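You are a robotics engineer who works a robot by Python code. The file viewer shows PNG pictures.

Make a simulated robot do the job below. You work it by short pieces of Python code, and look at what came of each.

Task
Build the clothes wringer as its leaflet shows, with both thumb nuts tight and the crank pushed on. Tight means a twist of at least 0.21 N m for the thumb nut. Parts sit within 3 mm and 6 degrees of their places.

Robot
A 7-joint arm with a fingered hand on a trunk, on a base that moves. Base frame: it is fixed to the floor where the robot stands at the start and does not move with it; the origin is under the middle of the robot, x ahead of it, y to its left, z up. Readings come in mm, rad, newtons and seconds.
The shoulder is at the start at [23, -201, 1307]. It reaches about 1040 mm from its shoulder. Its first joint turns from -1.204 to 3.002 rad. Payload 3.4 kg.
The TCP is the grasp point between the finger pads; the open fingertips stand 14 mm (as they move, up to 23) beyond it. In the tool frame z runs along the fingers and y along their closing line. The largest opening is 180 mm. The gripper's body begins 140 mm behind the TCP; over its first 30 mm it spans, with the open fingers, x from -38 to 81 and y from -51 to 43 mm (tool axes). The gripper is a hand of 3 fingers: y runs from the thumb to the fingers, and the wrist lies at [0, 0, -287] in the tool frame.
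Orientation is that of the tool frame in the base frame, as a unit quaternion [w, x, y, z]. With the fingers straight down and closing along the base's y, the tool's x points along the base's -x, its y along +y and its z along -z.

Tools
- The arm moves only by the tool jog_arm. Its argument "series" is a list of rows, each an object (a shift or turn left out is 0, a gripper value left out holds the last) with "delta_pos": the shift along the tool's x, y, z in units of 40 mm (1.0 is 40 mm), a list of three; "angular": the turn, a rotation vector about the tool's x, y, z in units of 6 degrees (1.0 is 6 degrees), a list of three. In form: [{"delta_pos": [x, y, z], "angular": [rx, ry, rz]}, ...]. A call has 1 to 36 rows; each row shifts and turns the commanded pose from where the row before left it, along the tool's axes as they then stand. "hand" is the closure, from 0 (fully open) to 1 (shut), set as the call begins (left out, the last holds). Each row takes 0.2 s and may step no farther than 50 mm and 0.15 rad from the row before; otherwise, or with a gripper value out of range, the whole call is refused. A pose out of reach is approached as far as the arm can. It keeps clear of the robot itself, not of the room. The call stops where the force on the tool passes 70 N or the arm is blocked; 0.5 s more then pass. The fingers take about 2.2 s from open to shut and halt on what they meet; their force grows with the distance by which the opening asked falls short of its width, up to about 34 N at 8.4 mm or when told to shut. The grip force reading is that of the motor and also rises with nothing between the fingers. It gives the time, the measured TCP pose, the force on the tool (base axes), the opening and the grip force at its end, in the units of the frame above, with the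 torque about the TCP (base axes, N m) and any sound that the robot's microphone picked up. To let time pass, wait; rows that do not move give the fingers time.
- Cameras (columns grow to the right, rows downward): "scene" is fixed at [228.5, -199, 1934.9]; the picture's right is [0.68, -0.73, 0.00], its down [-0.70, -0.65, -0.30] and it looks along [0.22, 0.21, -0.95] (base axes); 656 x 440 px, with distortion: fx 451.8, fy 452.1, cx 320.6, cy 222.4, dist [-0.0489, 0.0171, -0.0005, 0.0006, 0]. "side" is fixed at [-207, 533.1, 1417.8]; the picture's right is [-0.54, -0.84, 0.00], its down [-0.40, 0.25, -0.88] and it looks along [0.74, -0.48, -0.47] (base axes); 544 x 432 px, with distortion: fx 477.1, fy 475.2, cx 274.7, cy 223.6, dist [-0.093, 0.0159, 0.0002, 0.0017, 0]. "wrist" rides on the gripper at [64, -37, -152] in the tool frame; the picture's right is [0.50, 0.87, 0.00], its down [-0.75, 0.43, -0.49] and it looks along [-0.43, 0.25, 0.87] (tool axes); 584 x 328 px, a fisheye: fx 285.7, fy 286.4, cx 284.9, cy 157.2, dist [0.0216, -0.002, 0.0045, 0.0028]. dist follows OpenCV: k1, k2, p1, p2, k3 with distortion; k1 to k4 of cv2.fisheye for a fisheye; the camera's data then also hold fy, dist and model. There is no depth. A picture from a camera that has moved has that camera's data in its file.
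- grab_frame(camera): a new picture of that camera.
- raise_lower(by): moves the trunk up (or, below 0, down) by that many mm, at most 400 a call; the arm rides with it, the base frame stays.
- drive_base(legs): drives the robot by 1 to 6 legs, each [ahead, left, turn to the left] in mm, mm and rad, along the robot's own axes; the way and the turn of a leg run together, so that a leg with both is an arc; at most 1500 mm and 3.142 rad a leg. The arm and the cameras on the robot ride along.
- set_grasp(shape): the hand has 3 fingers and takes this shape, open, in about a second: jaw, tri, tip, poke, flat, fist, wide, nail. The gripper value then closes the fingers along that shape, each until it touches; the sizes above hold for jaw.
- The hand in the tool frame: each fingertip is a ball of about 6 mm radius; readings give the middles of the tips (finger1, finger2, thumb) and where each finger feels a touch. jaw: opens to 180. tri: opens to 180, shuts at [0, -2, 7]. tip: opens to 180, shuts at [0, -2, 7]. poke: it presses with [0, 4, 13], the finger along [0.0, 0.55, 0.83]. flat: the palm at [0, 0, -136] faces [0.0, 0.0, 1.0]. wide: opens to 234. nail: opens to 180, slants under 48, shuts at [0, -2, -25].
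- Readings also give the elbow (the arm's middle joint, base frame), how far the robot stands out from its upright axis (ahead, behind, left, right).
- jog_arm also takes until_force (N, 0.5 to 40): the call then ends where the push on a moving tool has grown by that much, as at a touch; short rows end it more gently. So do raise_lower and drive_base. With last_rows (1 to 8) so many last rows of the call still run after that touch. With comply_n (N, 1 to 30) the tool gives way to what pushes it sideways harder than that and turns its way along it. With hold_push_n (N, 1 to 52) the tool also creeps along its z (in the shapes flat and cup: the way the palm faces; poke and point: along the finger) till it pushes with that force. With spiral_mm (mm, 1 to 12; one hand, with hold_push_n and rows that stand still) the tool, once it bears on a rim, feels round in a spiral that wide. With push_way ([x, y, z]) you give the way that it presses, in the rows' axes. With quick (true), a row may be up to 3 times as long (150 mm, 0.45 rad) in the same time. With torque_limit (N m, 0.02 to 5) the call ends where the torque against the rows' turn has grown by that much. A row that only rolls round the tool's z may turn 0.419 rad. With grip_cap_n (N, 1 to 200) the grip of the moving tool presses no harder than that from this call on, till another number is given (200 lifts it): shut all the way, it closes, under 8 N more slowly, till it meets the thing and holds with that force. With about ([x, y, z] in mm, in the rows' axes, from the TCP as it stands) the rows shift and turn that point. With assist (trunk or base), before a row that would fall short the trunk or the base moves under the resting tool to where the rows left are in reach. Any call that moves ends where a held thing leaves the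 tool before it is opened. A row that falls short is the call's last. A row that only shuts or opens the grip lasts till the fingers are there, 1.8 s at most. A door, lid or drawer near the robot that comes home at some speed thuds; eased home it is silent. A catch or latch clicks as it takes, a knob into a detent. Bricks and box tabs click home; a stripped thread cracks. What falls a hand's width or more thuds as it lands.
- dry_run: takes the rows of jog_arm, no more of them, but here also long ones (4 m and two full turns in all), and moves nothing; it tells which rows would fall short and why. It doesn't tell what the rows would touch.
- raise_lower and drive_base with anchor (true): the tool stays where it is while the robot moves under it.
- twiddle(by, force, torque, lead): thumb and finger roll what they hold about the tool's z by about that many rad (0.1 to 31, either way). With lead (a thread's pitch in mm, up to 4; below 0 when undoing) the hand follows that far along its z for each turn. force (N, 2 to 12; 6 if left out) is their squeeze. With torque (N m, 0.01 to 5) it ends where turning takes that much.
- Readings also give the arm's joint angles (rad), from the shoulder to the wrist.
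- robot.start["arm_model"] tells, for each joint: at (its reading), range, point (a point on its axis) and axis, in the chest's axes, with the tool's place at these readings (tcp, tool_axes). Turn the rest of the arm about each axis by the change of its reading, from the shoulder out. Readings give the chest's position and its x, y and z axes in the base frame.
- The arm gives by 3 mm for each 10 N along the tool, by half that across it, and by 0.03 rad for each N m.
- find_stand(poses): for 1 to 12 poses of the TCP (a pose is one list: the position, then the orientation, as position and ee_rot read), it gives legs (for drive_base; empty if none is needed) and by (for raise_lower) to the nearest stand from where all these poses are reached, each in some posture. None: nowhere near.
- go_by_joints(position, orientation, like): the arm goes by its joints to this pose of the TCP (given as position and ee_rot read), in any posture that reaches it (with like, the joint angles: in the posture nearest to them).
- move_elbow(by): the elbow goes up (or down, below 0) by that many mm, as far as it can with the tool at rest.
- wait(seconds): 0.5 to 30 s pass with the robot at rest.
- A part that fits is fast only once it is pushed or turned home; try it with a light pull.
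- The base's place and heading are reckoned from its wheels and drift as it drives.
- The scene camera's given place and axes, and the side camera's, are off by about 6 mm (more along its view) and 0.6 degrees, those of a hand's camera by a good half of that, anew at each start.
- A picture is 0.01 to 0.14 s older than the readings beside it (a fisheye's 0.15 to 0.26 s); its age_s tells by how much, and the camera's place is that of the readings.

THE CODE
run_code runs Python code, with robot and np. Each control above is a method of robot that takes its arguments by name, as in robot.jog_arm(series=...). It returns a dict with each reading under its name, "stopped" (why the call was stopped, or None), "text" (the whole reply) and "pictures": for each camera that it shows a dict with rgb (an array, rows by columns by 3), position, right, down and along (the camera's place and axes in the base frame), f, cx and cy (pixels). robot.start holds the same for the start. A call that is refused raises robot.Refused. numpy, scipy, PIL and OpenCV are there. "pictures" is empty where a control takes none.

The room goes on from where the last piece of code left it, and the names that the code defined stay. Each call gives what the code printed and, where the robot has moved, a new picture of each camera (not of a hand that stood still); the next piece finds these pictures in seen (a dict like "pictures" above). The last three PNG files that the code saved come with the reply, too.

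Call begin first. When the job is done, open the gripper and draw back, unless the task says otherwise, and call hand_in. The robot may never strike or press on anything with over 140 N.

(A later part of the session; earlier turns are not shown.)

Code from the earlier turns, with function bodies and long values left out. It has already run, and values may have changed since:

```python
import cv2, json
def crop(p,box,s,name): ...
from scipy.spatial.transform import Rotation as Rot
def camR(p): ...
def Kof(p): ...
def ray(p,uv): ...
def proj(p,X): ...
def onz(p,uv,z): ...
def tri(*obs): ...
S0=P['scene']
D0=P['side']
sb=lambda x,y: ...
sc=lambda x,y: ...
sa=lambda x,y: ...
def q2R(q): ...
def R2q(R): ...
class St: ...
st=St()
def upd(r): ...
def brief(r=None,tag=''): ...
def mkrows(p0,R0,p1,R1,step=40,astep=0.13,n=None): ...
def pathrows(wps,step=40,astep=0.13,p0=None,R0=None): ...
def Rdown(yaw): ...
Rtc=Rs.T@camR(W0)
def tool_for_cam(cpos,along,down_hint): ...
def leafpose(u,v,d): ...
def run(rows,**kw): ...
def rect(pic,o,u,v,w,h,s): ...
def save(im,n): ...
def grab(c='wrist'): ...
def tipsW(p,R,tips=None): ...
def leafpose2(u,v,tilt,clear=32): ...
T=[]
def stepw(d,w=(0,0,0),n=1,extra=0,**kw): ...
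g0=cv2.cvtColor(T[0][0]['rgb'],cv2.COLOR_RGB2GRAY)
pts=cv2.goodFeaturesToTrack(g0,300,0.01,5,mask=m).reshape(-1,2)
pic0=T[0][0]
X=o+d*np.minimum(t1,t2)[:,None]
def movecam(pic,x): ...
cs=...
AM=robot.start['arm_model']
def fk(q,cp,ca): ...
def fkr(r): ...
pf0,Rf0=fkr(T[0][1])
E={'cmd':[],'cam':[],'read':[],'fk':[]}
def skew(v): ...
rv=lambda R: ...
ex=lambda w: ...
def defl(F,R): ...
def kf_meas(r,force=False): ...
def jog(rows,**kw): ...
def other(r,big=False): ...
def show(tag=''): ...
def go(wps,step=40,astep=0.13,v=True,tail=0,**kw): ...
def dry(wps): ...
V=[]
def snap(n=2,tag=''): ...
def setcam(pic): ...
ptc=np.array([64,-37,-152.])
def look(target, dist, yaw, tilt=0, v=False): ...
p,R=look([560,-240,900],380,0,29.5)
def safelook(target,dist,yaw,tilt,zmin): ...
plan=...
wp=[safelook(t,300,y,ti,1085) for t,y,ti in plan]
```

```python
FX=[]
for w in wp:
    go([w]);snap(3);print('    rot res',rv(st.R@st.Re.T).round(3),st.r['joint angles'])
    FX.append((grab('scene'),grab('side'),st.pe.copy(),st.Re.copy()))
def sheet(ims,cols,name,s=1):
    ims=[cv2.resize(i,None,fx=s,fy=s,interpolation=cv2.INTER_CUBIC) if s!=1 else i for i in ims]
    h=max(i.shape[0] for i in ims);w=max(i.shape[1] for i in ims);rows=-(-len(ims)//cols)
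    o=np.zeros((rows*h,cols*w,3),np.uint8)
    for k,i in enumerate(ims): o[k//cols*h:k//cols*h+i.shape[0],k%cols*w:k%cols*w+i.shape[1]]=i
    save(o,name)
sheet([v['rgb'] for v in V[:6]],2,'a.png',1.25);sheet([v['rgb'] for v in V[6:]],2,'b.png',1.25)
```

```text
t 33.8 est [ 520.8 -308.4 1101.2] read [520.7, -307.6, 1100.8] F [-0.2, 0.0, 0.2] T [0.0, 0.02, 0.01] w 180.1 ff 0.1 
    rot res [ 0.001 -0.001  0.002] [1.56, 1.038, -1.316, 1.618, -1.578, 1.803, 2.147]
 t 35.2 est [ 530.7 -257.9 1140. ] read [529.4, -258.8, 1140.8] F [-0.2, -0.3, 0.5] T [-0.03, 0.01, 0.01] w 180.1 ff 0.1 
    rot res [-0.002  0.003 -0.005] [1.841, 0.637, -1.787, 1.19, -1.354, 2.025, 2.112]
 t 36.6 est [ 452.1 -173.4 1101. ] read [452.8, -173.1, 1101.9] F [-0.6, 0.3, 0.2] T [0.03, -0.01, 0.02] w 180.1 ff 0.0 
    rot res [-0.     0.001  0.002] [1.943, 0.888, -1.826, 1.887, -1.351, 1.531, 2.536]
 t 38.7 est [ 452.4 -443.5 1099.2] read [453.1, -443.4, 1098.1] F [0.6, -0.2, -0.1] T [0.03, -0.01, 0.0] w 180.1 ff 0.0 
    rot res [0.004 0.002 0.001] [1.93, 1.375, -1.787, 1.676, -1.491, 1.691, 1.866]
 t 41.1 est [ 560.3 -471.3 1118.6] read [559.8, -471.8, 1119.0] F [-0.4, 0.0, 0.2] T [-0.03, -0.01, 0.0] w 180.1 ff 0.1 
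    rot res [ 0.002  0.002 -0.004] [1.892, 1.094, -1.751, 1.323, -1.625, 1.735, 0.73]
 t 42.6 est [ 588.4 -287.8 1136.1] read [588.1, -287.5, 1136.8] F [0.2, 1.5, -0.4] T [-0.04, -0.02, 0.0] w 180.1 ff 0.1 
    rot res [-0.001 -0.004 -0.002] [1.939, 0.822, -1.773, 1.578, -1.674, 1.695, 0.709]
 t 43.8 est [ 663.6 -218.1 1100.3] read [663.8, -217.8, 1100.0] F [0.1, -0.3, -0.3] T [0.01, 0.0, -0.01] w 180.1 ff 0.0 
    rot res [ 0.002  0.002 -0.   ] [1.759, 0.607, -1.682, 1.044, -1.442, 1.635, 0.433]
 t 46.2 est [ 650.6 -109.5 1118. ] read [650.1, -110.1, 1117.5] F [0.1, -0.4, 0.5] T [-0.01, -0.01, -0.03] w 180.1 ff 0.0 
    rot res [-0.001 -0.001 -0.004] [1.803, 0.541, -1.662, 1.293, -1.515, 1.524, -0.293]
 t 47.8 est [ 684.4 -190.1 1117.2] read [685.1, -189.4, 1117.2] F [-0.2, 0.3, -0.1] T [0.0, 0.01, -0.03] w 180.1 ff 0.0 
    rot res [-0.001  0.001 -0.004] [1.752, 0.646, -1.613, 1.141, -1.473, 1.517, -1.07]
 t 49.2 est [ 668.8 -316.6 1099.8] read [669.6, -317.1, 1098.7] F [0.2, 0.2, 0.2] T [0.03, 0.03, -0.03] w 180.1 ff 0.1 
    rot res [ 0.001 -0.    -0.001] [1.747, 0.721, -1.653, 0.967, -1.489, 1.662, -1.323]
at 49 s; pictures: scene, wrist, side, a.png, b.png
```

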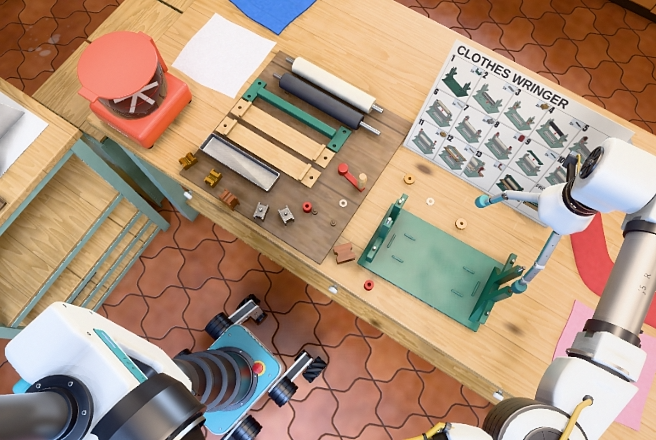

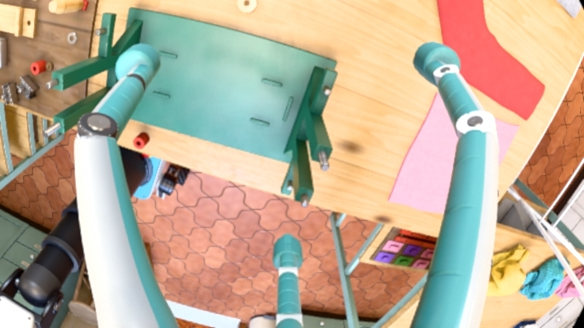

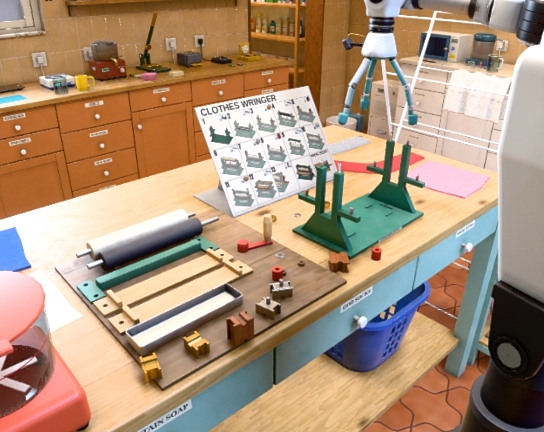

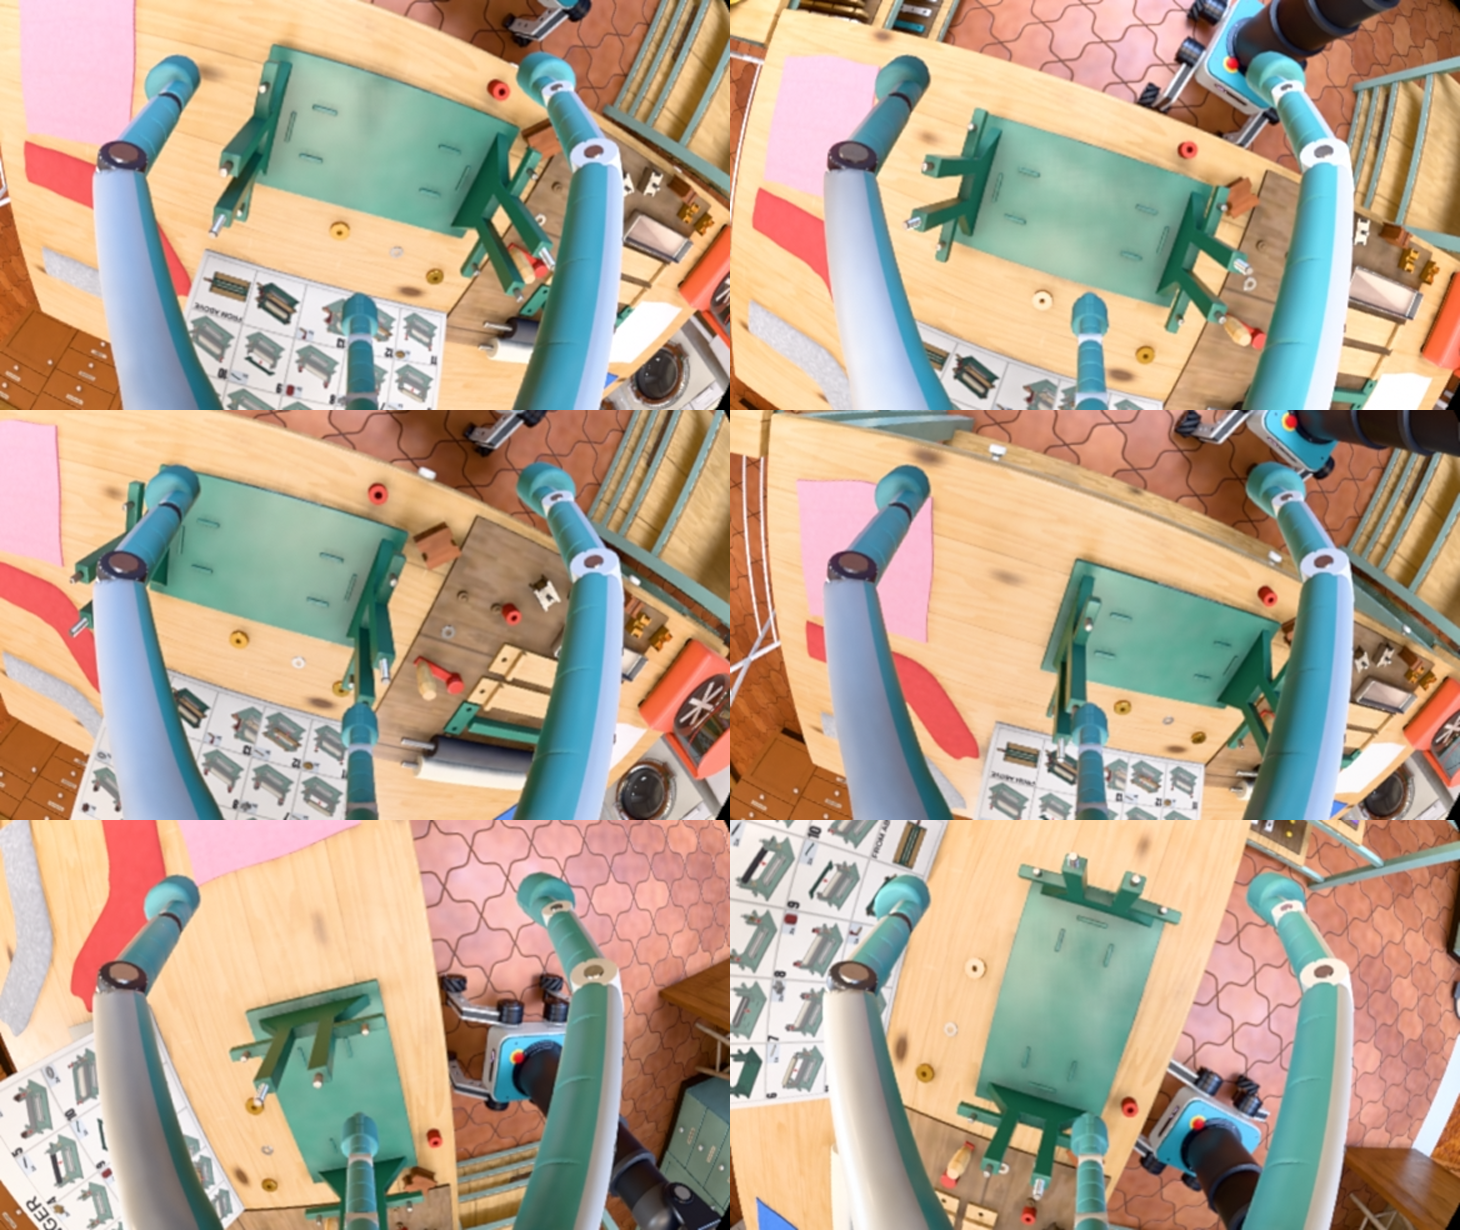

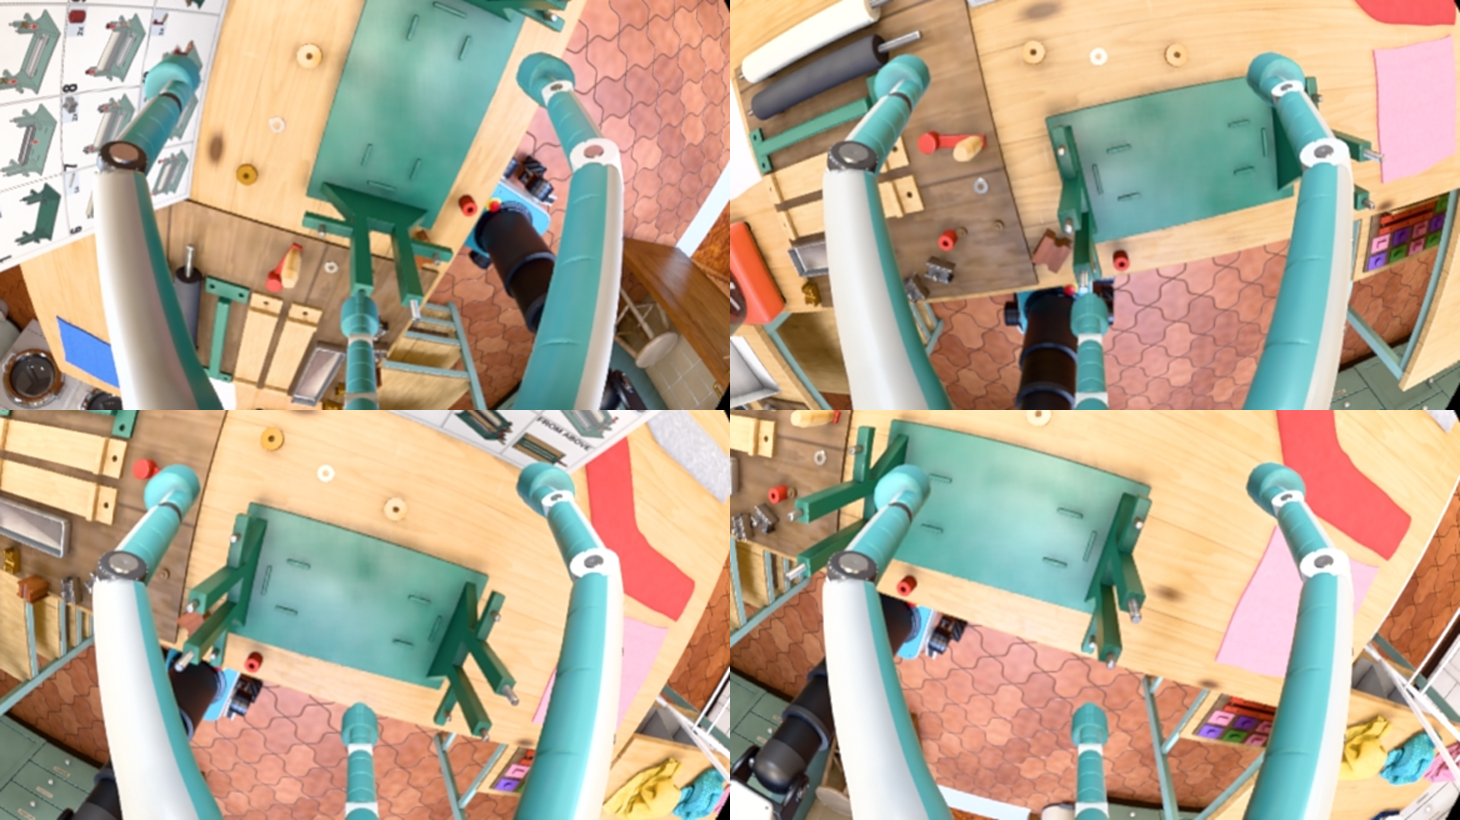

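```python
rough={}
for n,uv,z in [('brassA',sb(113,485),862),('brassB',sb(212,553),862),('brownA',sb(277,638),870),('brownB',sb(737,850),860),('greyA',sb(404,683),865),('greyB',sb(504,700),865),('tray',sb(320,490),855),('board1',sb(432,448),852),('board2',sb(490,372),852),('bar',sb(548,290),865),('dark',sb(648,245),870),('white',sb(695,180),870),('hub',sb(732,512),868),('nut1',sb(997,555),850),('nut2',sa(355,968),850),('proc corner',(191,97),880),('proc corner2',(150,147),880),('proc lid',(158,62),1080)]:
    rough[n]=onz(S0,uv,z);print(n,rough[n].round(0))
for n in ['brassA','tray','white','dark']:
    for yaw in (10,100,190):
        print(n,yaw,dry([([550,0,1120],Rdown(yaw)),(rough[n]+[0,0,200],None),(rough[n],None)]).split('\nfingertips')[0])
```

```text
brassA [363. 403. 862.]
brassB [375. 319. 862.]
brownA [363. 243. 870.]
brownB [461. -60. 860.]
greyA [397. 164. 865.]
greyB [432. 111. 865.]
tray [455. 304. 855.]
board1 [528. 273. 852.]
board2 [594. 284. 852.]
bar [661. 294. 865.]
dark [730. 266. 870.]
white [790. 277. 870.]
hub [623.  92. 868.]
nut1 [725. -50. 850.]
nut2 [ 720. -224.  850.]
proc corner [494. 529. 880.]
proc corner2 [320. 496. 880.]
proc lid [ 453.  516. 1080.]
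brassA 10 would fall short: row 9, 10, 11 (row 9: joint 2 at its end (1 is at the shoulder); short by 73.0 mm and 0.0 rad; no clear posture reaches the last pose from here; it does with the base 71.0 mm ahead and 71.0 to the left; it does with the tool turned by [0.262, 0.052, 0.0] rad about the base axes; with assist the robot looks for a place from which the rows are in reach)
brassA 100 would fall short: row 6, 7, 8 (row 6: joint 2 at its end (1 is at the shoulder); short by 75.0 mm and 0.0 rad; no clear posture reaches the last pose from here; it does with the base 71.0 mm ahead and 71.0 to the left; it does with the tool turned by [0.262, 0.052, 0.0] rad about the base axes; with assist the robot looks for a place from which the rows are in reach)
brassA 190 would fall short: row 6, 7, 8 (row 6: joint 2 at its end (1 is at the shoulder); short by 77.0 mm and 0.0 rad; no clear posture reaches the last pose from here; it does with the base 71.0 mm ahead and 71.0 to the left; it does with the tool turned by [0.262, 0.052, 0.0] rad about the base axes; with assist the robot looks for a place from which the rows are in reach)
tray 10 every row is in reach
tray 100 every row is in reach
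tray 190 every row is in reach
white 10 would fall short: row 8, 9, 10, 11 (row 8: joint 4 at its end (1 is at the shoulder); short by 50.0 mm and 0.0 rad; no clear posture reaches the last pose from here; it does with the base 141.0 mm ahead and 141.0 to the left and the trunk moved by -150.0; with assist the robot looks for a place from which the rows are in reach)
white 100 would fall short: row 5, 6, 7, 8 (row 5: the arm is stretched; short by 52.0 mm and 0.0 rad; no clear posture reaches the last pose from here; it does with the base 141.0 mm ahead and 141.0 to the left and the trunk moved by -150.0; with assist the robot looks for a place from which the rows are in reach)
white 190 would fall short: row 5, 6, 7, 8 (row 5: joint 2, 4 at its end (1 is at the shoulder); short by 53.0 mm and 0.0 rad; no clear posture reaches the last pose from here; it does with the base 141.0 mm ahead and 141.0 to the left and the trunk moved by -150.0; with assist the robot looks for a place from which the rows are in reach)
dark 10 would fall short: row 8, 9, 10, 11 (row 8: joint 2 at its end (1 is at the shoulder); short by 11.0 mm and 0.0 rad; no clear posture reaches the last pose from here; it does with the base 71.0 mm ahead and 71.0 to the left and the trunk moved by -300.0; with assist the robot looks for a place from which the rows are in reach)
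dark 100 would fall short: row 5, 6, 7, 8 (row 5: joint 2 at its end (1 is at the shoulder); short by 11.0 mm and 0.0 rad; no clear posture reaches the last pose from here; it does with the base 71.0 mm ahead and 71.0 to the left and the trunk moved by -300.0; with assist the robot looks for a place from which the rows are in reach)
dark 190 would fall short: row 5, 6, 7, 8 (row 5: joint 2, 4 at its end (1 is at the shoulder); short by 12.0 mm and 0.0 rad; no clear posture reaches the last pose from here; it does with the base 71.0 mm ahead and 71.0 to the left and the trunk moved by -300.0; with assist the robot looks for a place from which the rows are in reach)
at 49 s; pictures: scene, wrist, side
```

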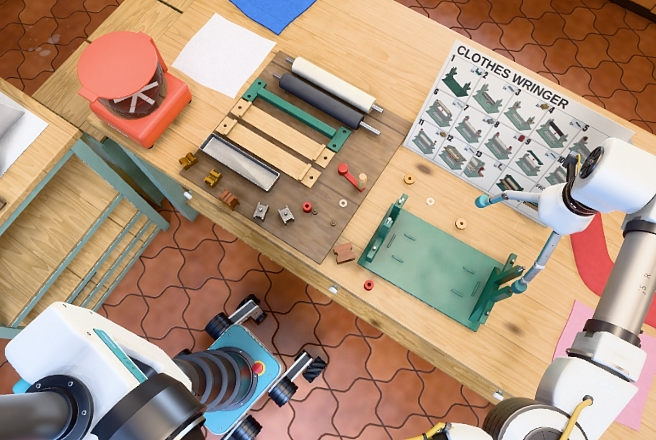

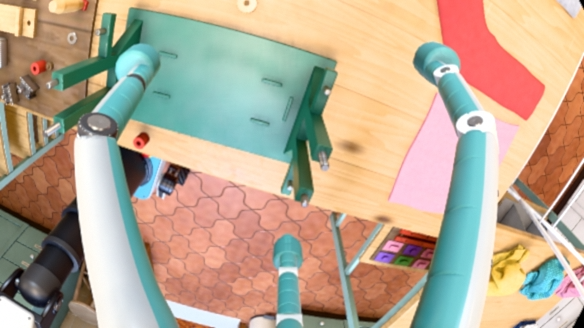

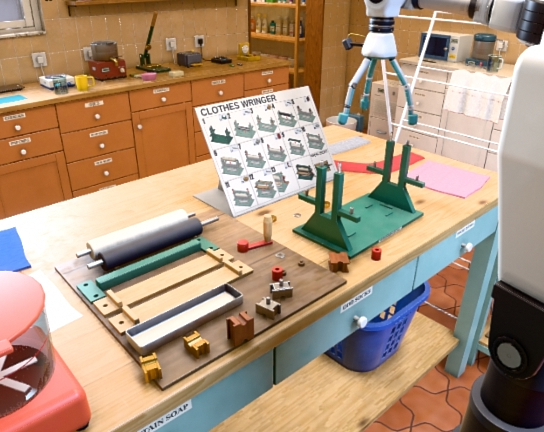

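```python
crop(S0,(100,190,420,440),4,'a.png')
for n,uv,z in [('wheel FL',(255,297),50),('wheel FL2',(262,318),50),('wheel FR',(327,365),50),('wheel FR2',(308,352),50),('wheel R',(280,403),50),('cart leg',(167,227),0),('table leg',(192,220),0),('edge',(338,283),843),('edge2',(100,120),843),('edge3',(470,368),843),('shelf',(330,298),200)]:
    print(n,onz(S0,uv,z).round(0))
print(tri((S0,sb(692,995)),(D0,sc(962,725))))
poses=[list(map(float,rough[n]+[0,0,dz]))+R2q(Rdown(yaw)) for n,yaw,dz in [('brassA',10,0),('white',100,0),('white',100,150),('nut2',100,0)]]+[[600.,-390,1100]+R2q(Rdown(10)),[600.,-390,930]+R2q(Rdown(10))]
print(robot.find_stand(poses=poses))
print(st.r['text'])
```

```text
wheel FL [241. 187.  50.]
wheel FL2 [200. 104.  50.]
wheel FR [ 246. -217.   50.]
wheel FR2 [ 231. -127.   50.]
wheel R [  16. -180.   50.]
cart leg [189. 711.   0.]
table leg [289. 653.   0.]
edge [398. -99. 843.]
edge2 [281. 688. 843.]
edge3 [ 459. -458.  843.]
shelf [434. -57. 200.]
(array([396.784, -86.327, 716.089]), array([0.098, 0.118]))
{'stopped': None, 'text': 'legs: [[225.0, 75.0, 0.0], [0.0, 0.0, 0.524]]\nby: 0.0', 'legs': [[225.0, 75.0, 0.0], [0.0, 0.0, 0.524]], 'by': 0.0, 'pictures': {}}
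clock: 49.2
position: [669.6, -317.1, 1098.7]
ee_rot: [-0.001, 1.0, 0.0, 0.0]
contact_force: [0.2, 0.2, 0.2]
wrist_torque: [0.03, 0.03, -0.03]
width: 180.1
finger_force: 0.1
shape: jaw
fingertips: [[83.1, 47.7, 6.9], [-83.0, 48.3, 6.6], [-0.1, -95.1, 7.2]]
joint angles: [1.747, 0.721, -1.653, 0.967, -1.489, 1.662, -1.323]
elbow: [327.4, -431.5, 1353.3]
joints allow a turn about the tool's z of: [4.363, -1.571]
trunk travel left (down, up): [-413.0, 129.0]
robot x, y, heading: [-1.2, 1.5, 0.001]
stands out: [761.0, 256.0, 237.0, 508.0]
chest position: [7.2, -7.4, 1307.5]
chest axes: [[0.9999, 0.0002, -0.0149], [-0.0001, 1.0, 0.0054], [0.0149, -0.0054, 0.9999]]
at 49 s; pictures: scene, wrist, side, a.png
```

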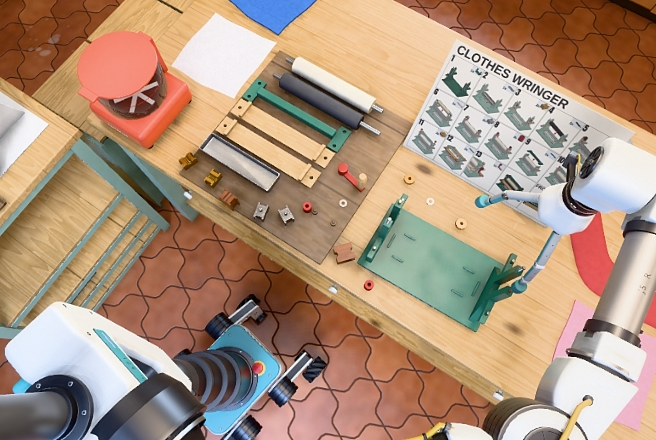

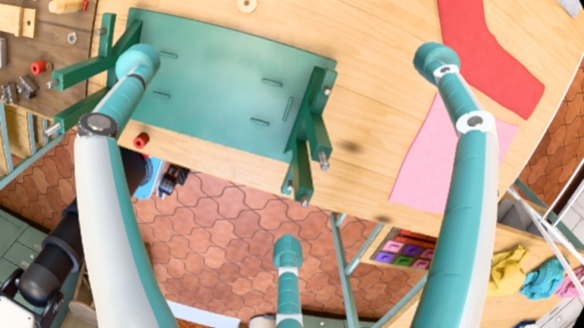

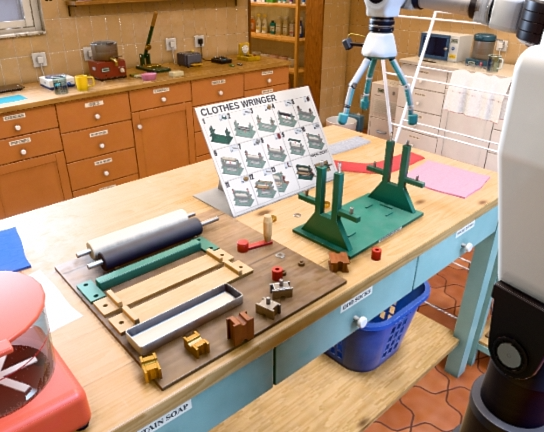

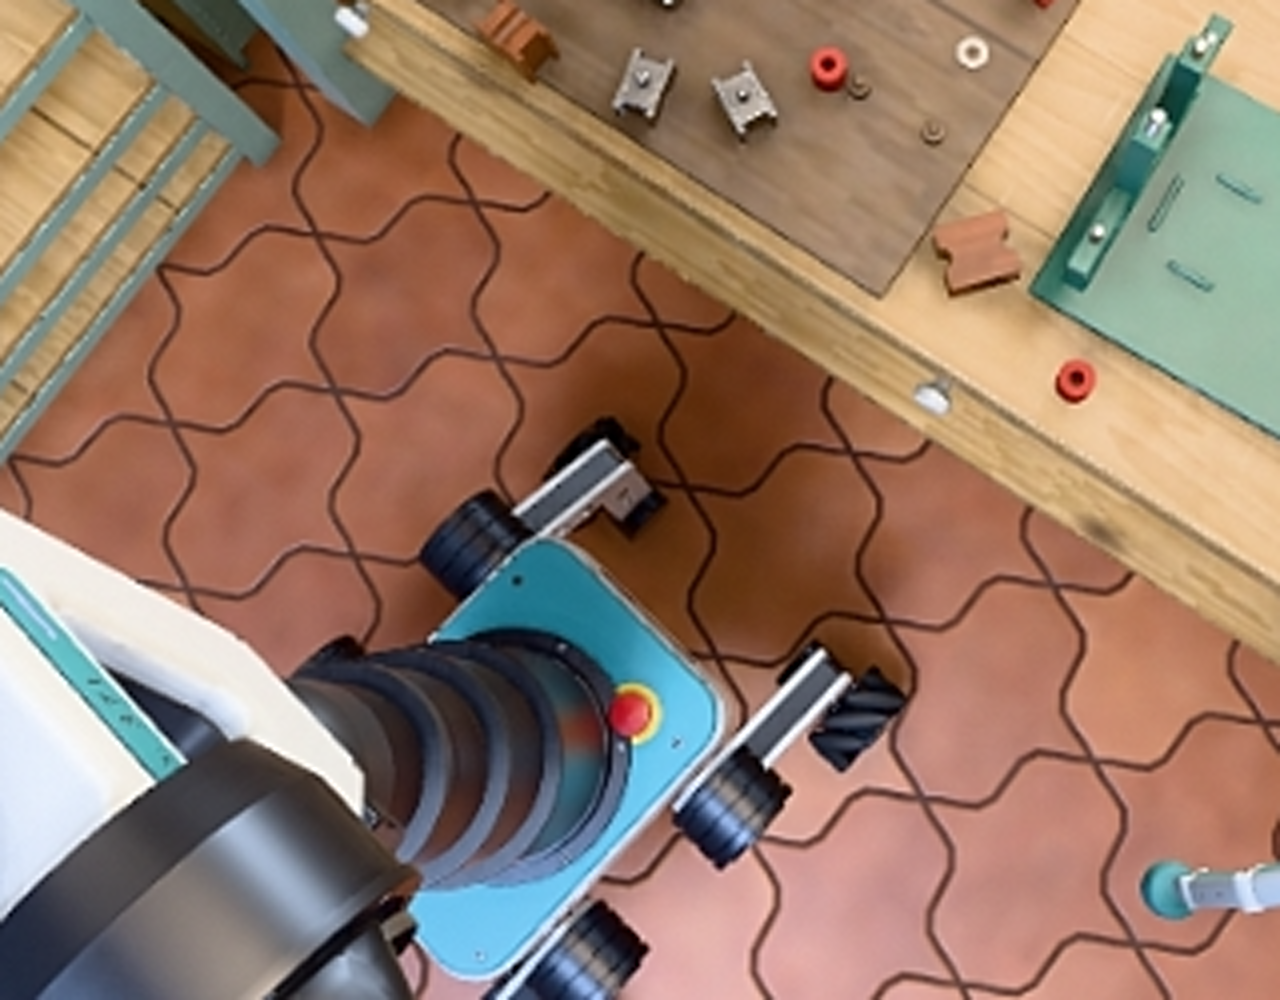

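```python
PS=[(rough[n]+[0,0,dz],Rdown(yaw)) for n,yaw,dz in [('brassA',10,0),('brassA',10,120),('white',100,0),('white',100,200),('nut2',100,0),('red',10,0)] if n in rough]+[(np.array([600.,-390,1100]),Rdown(10)),(np.array([600.,-390,930]),Rdown(10)),(np.array([443.,-156,850]),Rdown(10)),(np.array([397.,164,860]),Rdown(10))]
for dx,dy,th in [(0,0,25),(0,0,35),(0,60,25),(20,60,30),(20,100,25),(0,120,30),(0,150,20)]:
    Rz=ex([0,0,np.radians(th)])
    ps=[list(map(float,Rz.T@(p-[dx,dy,0])))+R2q(Rz.T@R) for p,R in PS]
    sh=np.array([dx,dy,0])+Rz@np.array([23,-201,1307])
    print(dx,dy,th,robot.find_stand(poses=ps)['text'].replace('\n',' '),[int(np.linalg.norm(p+[0,0,287]-sh)) for p,R in PS],'wheel',((np.array([dx,dy,0])+Rz@[256,-237,0])@[.987,.155,0]).round())
```

```text
0 0 25 legs: [[150.0, 75.0, 0.0], [0.0, 0.0, 0.262]] by: 0.0 [649, 631, 832, 820, 639, 545, 547, 377, 472] wheel 311.0
0 0 35 legs: [[150.0, 0.0, 0.0], [0.0, 0.0, 0.262]] by: 0.0 [620, 601, 797, 785, 614, 529, 531, 352, 440] wheel 334.0
0 60 25 legs: [[150.0, 0.0, 0.0], [0.0, 0.0, 0.262]] by: 0.0 [597, 577, 801, 788, 647, 572, 573, 380, 432] wheel 321.0
20 60 30 legs: [[150.0, 0.0, 0.0]] by: 0.0 [574, 553, 767, 753, 616, 547, 549, 351, 403] wheel 353.0
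20 100 25 legs: [[150.0, 0.0, 0.0]] by: 0.0 [554, 532, 765, 752, 636, 576, 577, 369, 393] wheel 347.0
0 120 30 legs: [[150.0, 0.0, 0.0]] by: 0.0 [531, 508, 756, 743, 649, 597, 599, 381, 380] wheel 342.0
0 150 20 legs: [[150.0, 0.0, 0.0]] by: 0.0 [536, 514, 778, 765, 680, 628, 629, 410, 397] wheel 320.0
at 49 s; pictures: scene, wrist, side
```

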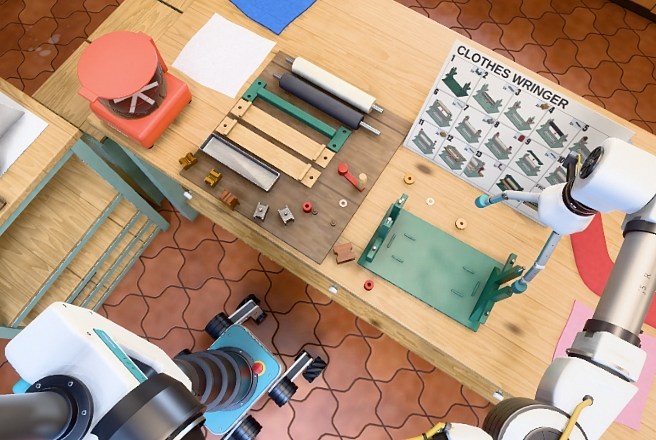

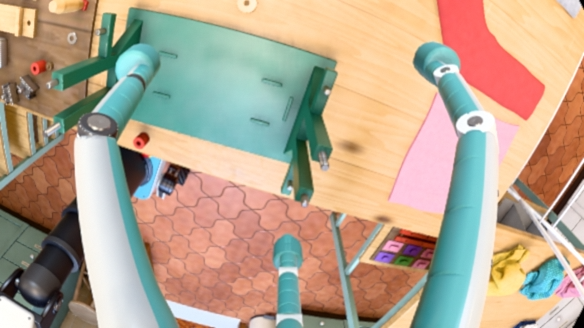

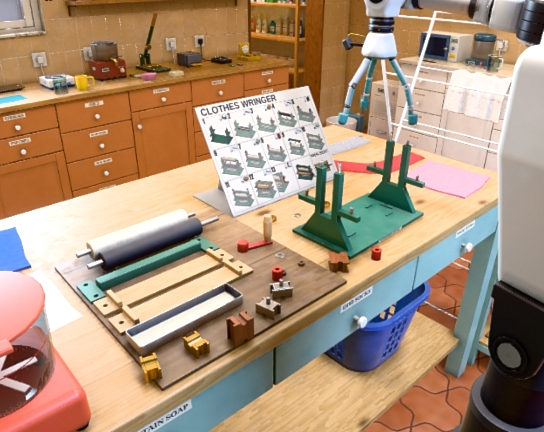

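```python
go([([540,-330,1180],Rdown(90))])
r=robot.drive_base(legs=[[10,110,0],[0,0,0.436]]);other(r,True);print(r['text'])
NV0=len(V)
```

```text
t 52.3 est [ 540.  -329.8 1180.7] read [540.0, -329.7, 1181.3] F [-0.2, 0.1, 0.0] T [-0.02, 0.01, 0.04] w 180.1 ff 0.0 
   !! position jump [ 92.4 389.5   3.3]
   !! rot jump [-0.01  -0.004  0.446]
clock: 55.7
position: [632.4, 59.7, 1184.0]
ee_rot: [0.003, 0.845, -0.534, 0.005]
contact_force: [1.1, 0.7, -0.6]
wrist_torque: [-0.05, -0.05, 0.01]
width: 180.1
finger_force: 0.1
shape: jaw
fingertips: [[83.1, 47.7, 6.9], [-83.0, 48.3, 6.6], [-0.1, -95.1, 7.2]]
joint angles: [1.969, 0.97, -1.682, 1.47, -1.395, 1.805, 0.506]
elbow: [451.4, -231.0, 1389.4]
trunk travel left (down, up): [-410.0, 132.0]
robot x, y, heading: [3.1, 115.3, 0.443]
stands out: [644.0, 286.0, 270.0, 583.0]
chest position: [20.3, 109.9, 1304.6]
chest axes: [[0.9029, 0.4295, -0.0159], [-0.4295, 0.9031, 0.0072], [0.0175, 0.0003, 0.9998]]
at 56 s; pictures: scene, wrist, side
```

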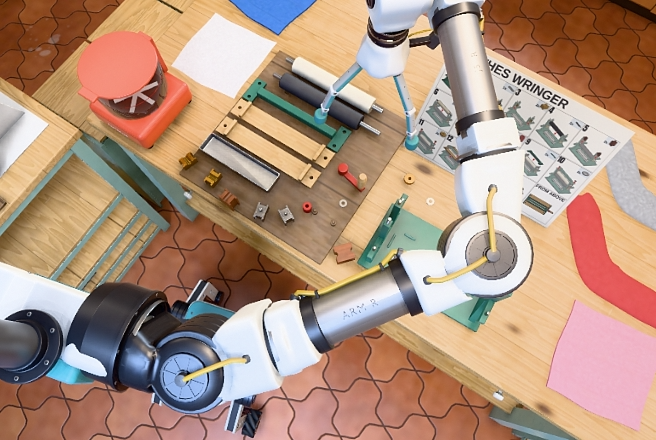

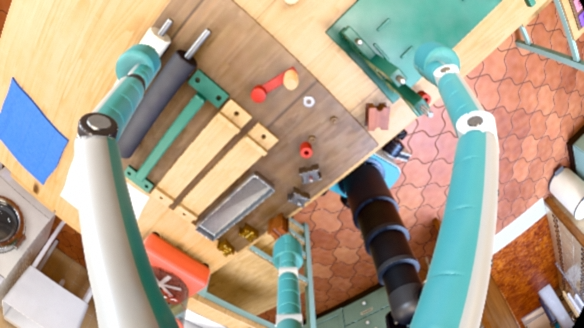

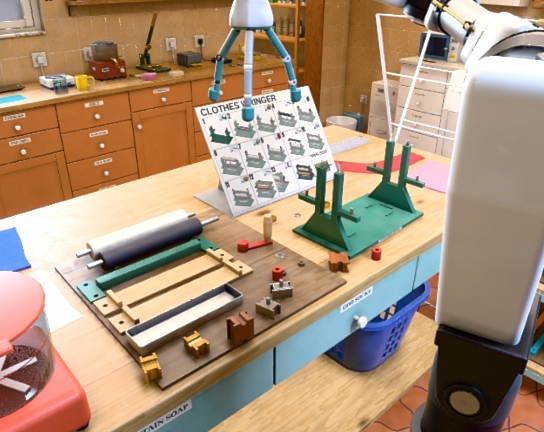

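```python
plan=[([600,60,860],100,20,1000),([440,120,860],100,10,940),([400,300,860],100,15,940),([560,300,860],100,15,940),([720,270,860],100,29.5,960),([640,280,860],40,29.5,960),([420,330,860],20,25,940),([450,150,860],20,15,940),([620,140,860],0,29.5,980)]
wp=[safelook(t,200,y,ti,zm) for t,y,ti,zm in plan]
for w in wp: print(w[0].round(0),w[1][:,2].round(2),tipsW(*w).round(0).tolist(),(w[0]+w[1]@ptc).round(0))
print(dry(wp))
```

```text
[ 648.    4. 1031.] [ 0.11 -0.13 -0.99] [[616.0, -86.0, 1033.0], [587.0, 76.0, 1009.0], [742.0, 20.0, 1032.0]] [ 679.  -33. 1194.]
[462.  95. 987.] [ 0.22 -0.26 -0.94] [[429.0, 5.0, 997.0], [405.0, 162.0, 949.0], [555.0, 112.0, 997.0]] [ 474.   80. 1155.]
[428. 268. 979.] [ 0.16 -0.19 -0.97] [[396.0, 177.0, 985.0], [369.0, 337.0, 949.0], [522.0, 284.0, 984.0]] [ 450.  242. 1145.]
[588. 268. 979.] [ 0.16 -0.19 -0.97] [[556.0, 177.0, 985.0], [529.0, 337.0, 949.0], [682.0, 284.0, 984.0]] [ 610.  242. 1145.]
[771. 210. 978.] [ 0.  0. -1.] [[739.0, 120.0, 971.0], [709.0, 283.0, 971.0], [865.0, 227.0, 971.0]] [ 819.  153. 1130.]
[614. 206. 978.] [ 0.  0. -1.] [[519.0, 189.0, 971.0], [646.0, 296.0, 971.0], [675.0, 133.0, 971.0]] [ 588.  136. 1130.]
[381. 283. 965.] [-0.05 -0.06 -1.  ] [[287.0, 299.0, 962.0], [442.0, 356.0, 951.0], [414.0, 193.0, 962.0]] [ 342.  236. 1123.]
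[423. 117. 979.] [-0.16 -0.19 -0.97] [[328.0, 133.0, 985.0], [481.0, 187.0, 949.0], [455.0, 27.0, 984.0]] [ 401.   91. 1145.]
[ 541.   94. 1000.] [ 0.  0. -1.] [[458.0, 142.0, 993.0], [624.0, 142.0, 993.0], [542.0, -1.0, 992.0]] [ 477.   57. 1152.]
every row is in reach
fingertips at the last pose, as now bent (base frame): [[462.0, 135.0, 992.0], [628.0, 136.0, 992.0], [545.0, -8.0, 991.0]]
at 56 s; pictures: scene, wrist, side
```

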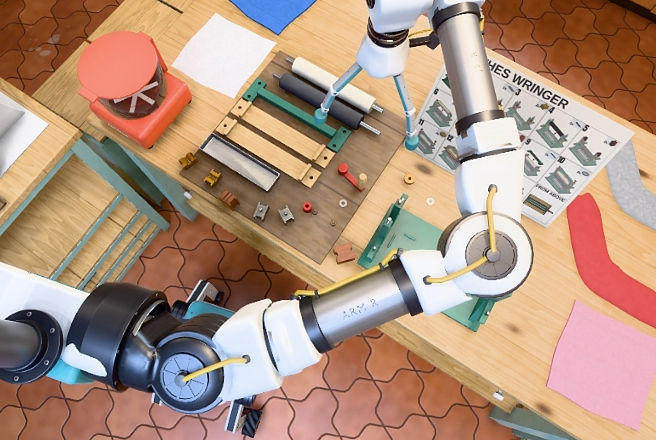

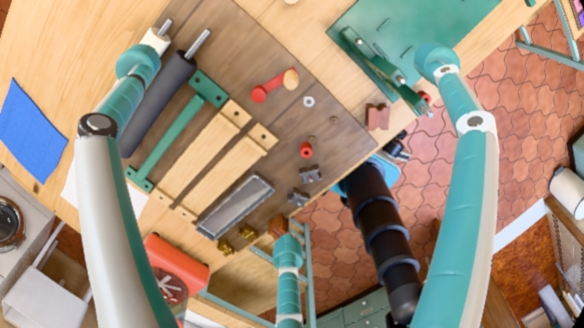

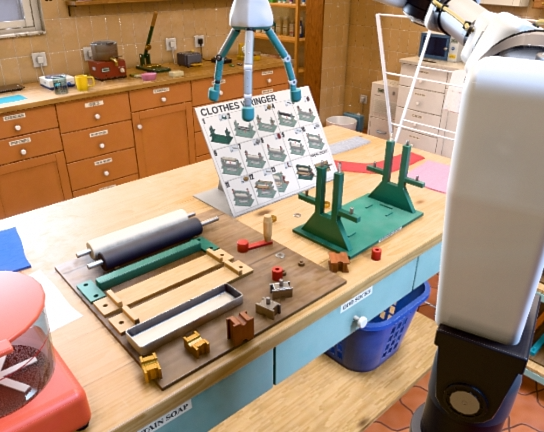

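```python
wp[0]=(wp[0][0]+[0,55,0],wp[0][1])
for w in wp:
    go([w]);snap(3);print('    rot res',rv(st.R@st.Re.T).round(3),st.r['joint angles'],st.r['elbow'])
sheet([v['rgb'] for v in V[10:16]],2,'a.png',1.25);sheet([v['rgb'] for v in V[16:]],2,'b.png',1.25)
```

```text
t 57.5 est [ 645.4   62.1 1033. ] read [643.5, 64.3, 1034.5] F [0.0, -0.1, 0.1] T [-0.05, 0.01, 0.02] w 180.1 ff 0.0 
    rot res [-0.007 -0.006  0.004] [1.806, 0.97, -1.813, 1.59, -1.611, 1.566, 0.871] [460.2, -222.4, 1349.2]
 t 59.2 est [461.2  95.6 987.1] read [460.2, 96.1, 986.8] F [0.7, -0.1, 0.0] T [-0.03, -0.04, -0.01] w 180.1 ff 0.0 
    rot res [-0.002 -0.003 -0.003] [1.759, 0.81, -1.873, 2.115, -1.737, 1.658, 1.571] [485.1, -162.9, 1341.2]
   !! position jump [  8.3 -11.7  -1.6]
 t 61.9 est [436.2 255.9 977.7] read [436.3, 255.8, 977.7] F [-0.5, 0.2, 0.0] T [0.04, 0.0, -0.02] w 180.1 ff 0.1 
    rot res [-0.001 -0.003 -0.003] [1.681, 0.44, -1.782, 1.81, -1.642, 1.611, 1.639] [498.7, -21.7, 1330.0]
 t 64.4 est [588.2 267.7 980.4] read [588.3, 268.0, 981.2] F [0.0, 0.5, 0.8] T [0.0, -0.01, -0.03] w 180.1 ff 0.1 
    rot res [ 0.003 -0.001 -0.003] [1.665, 0.443, -1.782, 1.386, -1.667, 1.569, 1.216] [500.0, -26.3, 1328.4]
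 t 66.9 est [769.9 211.5 977.6] read [768.1, 213.1, 977.5] F [0.1, 0.3, -0.1] T [0.02, -0.01, -0.03] w 180.1 ff 0.1 
    rot res [ 0.003  0.001 -0.004] [1.559, 0.449, -1.66, 0.651, -1.504, 1.489, 0.475] [499.7, -27.2, 1294.4]
 t 69.2 est [613.4 206.6 977.3] read [613.1, 207.7, 976.6] F [0.1, 0.2, -1.2] T [0.0, -0.01, 0.01] w 180.1 ff 0.1 
    rot res [ 0.002  0.004 -0.005] [1.614, 0.709, -1.721, 1.417, -1.525, 1.445, 2.026] [494.1, -126.6, 1308.7]
 t 71.3 est [381.2 283.  966.7] read [380.9, 282.8, 967.9] F [-0.2, 0.0, -0.2] T [0.03, -0.03, -0.02] w 180.1 ff 0.0 
    rot res [ 0.002 -0.001 -0.003] [1.578, 0.468, -1.721, 1.812, -1.55, 1.47, 3.009] [499.5, -32.5, 1307.8]
 t 73.7 est [422.7 117.2 979. ] read [422.4, 118.1, 978.7] F [-0.2, 0.4, 0.8] T [0.04, 0.0, 0.02] w 180.1 ff 0.0 
    rot res [0.002 0.001 0.001] [1.587, 0.843, -1.758, 1.922, -1.48, 1.599, 2.742] [481.1, -177.6, 1312.2]
 t 75.0 est [541.5  93.4 999.4] read [541.7, 92.7, 999.1] F [0.0, 0.2, -0.7] T [-0.03, 0.01, 0.01] w 180.1 ff 0.1 
    rot res [-0.    -0.    -0.002] [1.63, 1.042, -1.682, 1.834, -1.571, 1.499, 2.806] [451.8, -250.9, 1315.0]
at 75 s; pictures: scene, wrist, side, a.png, b.png
```

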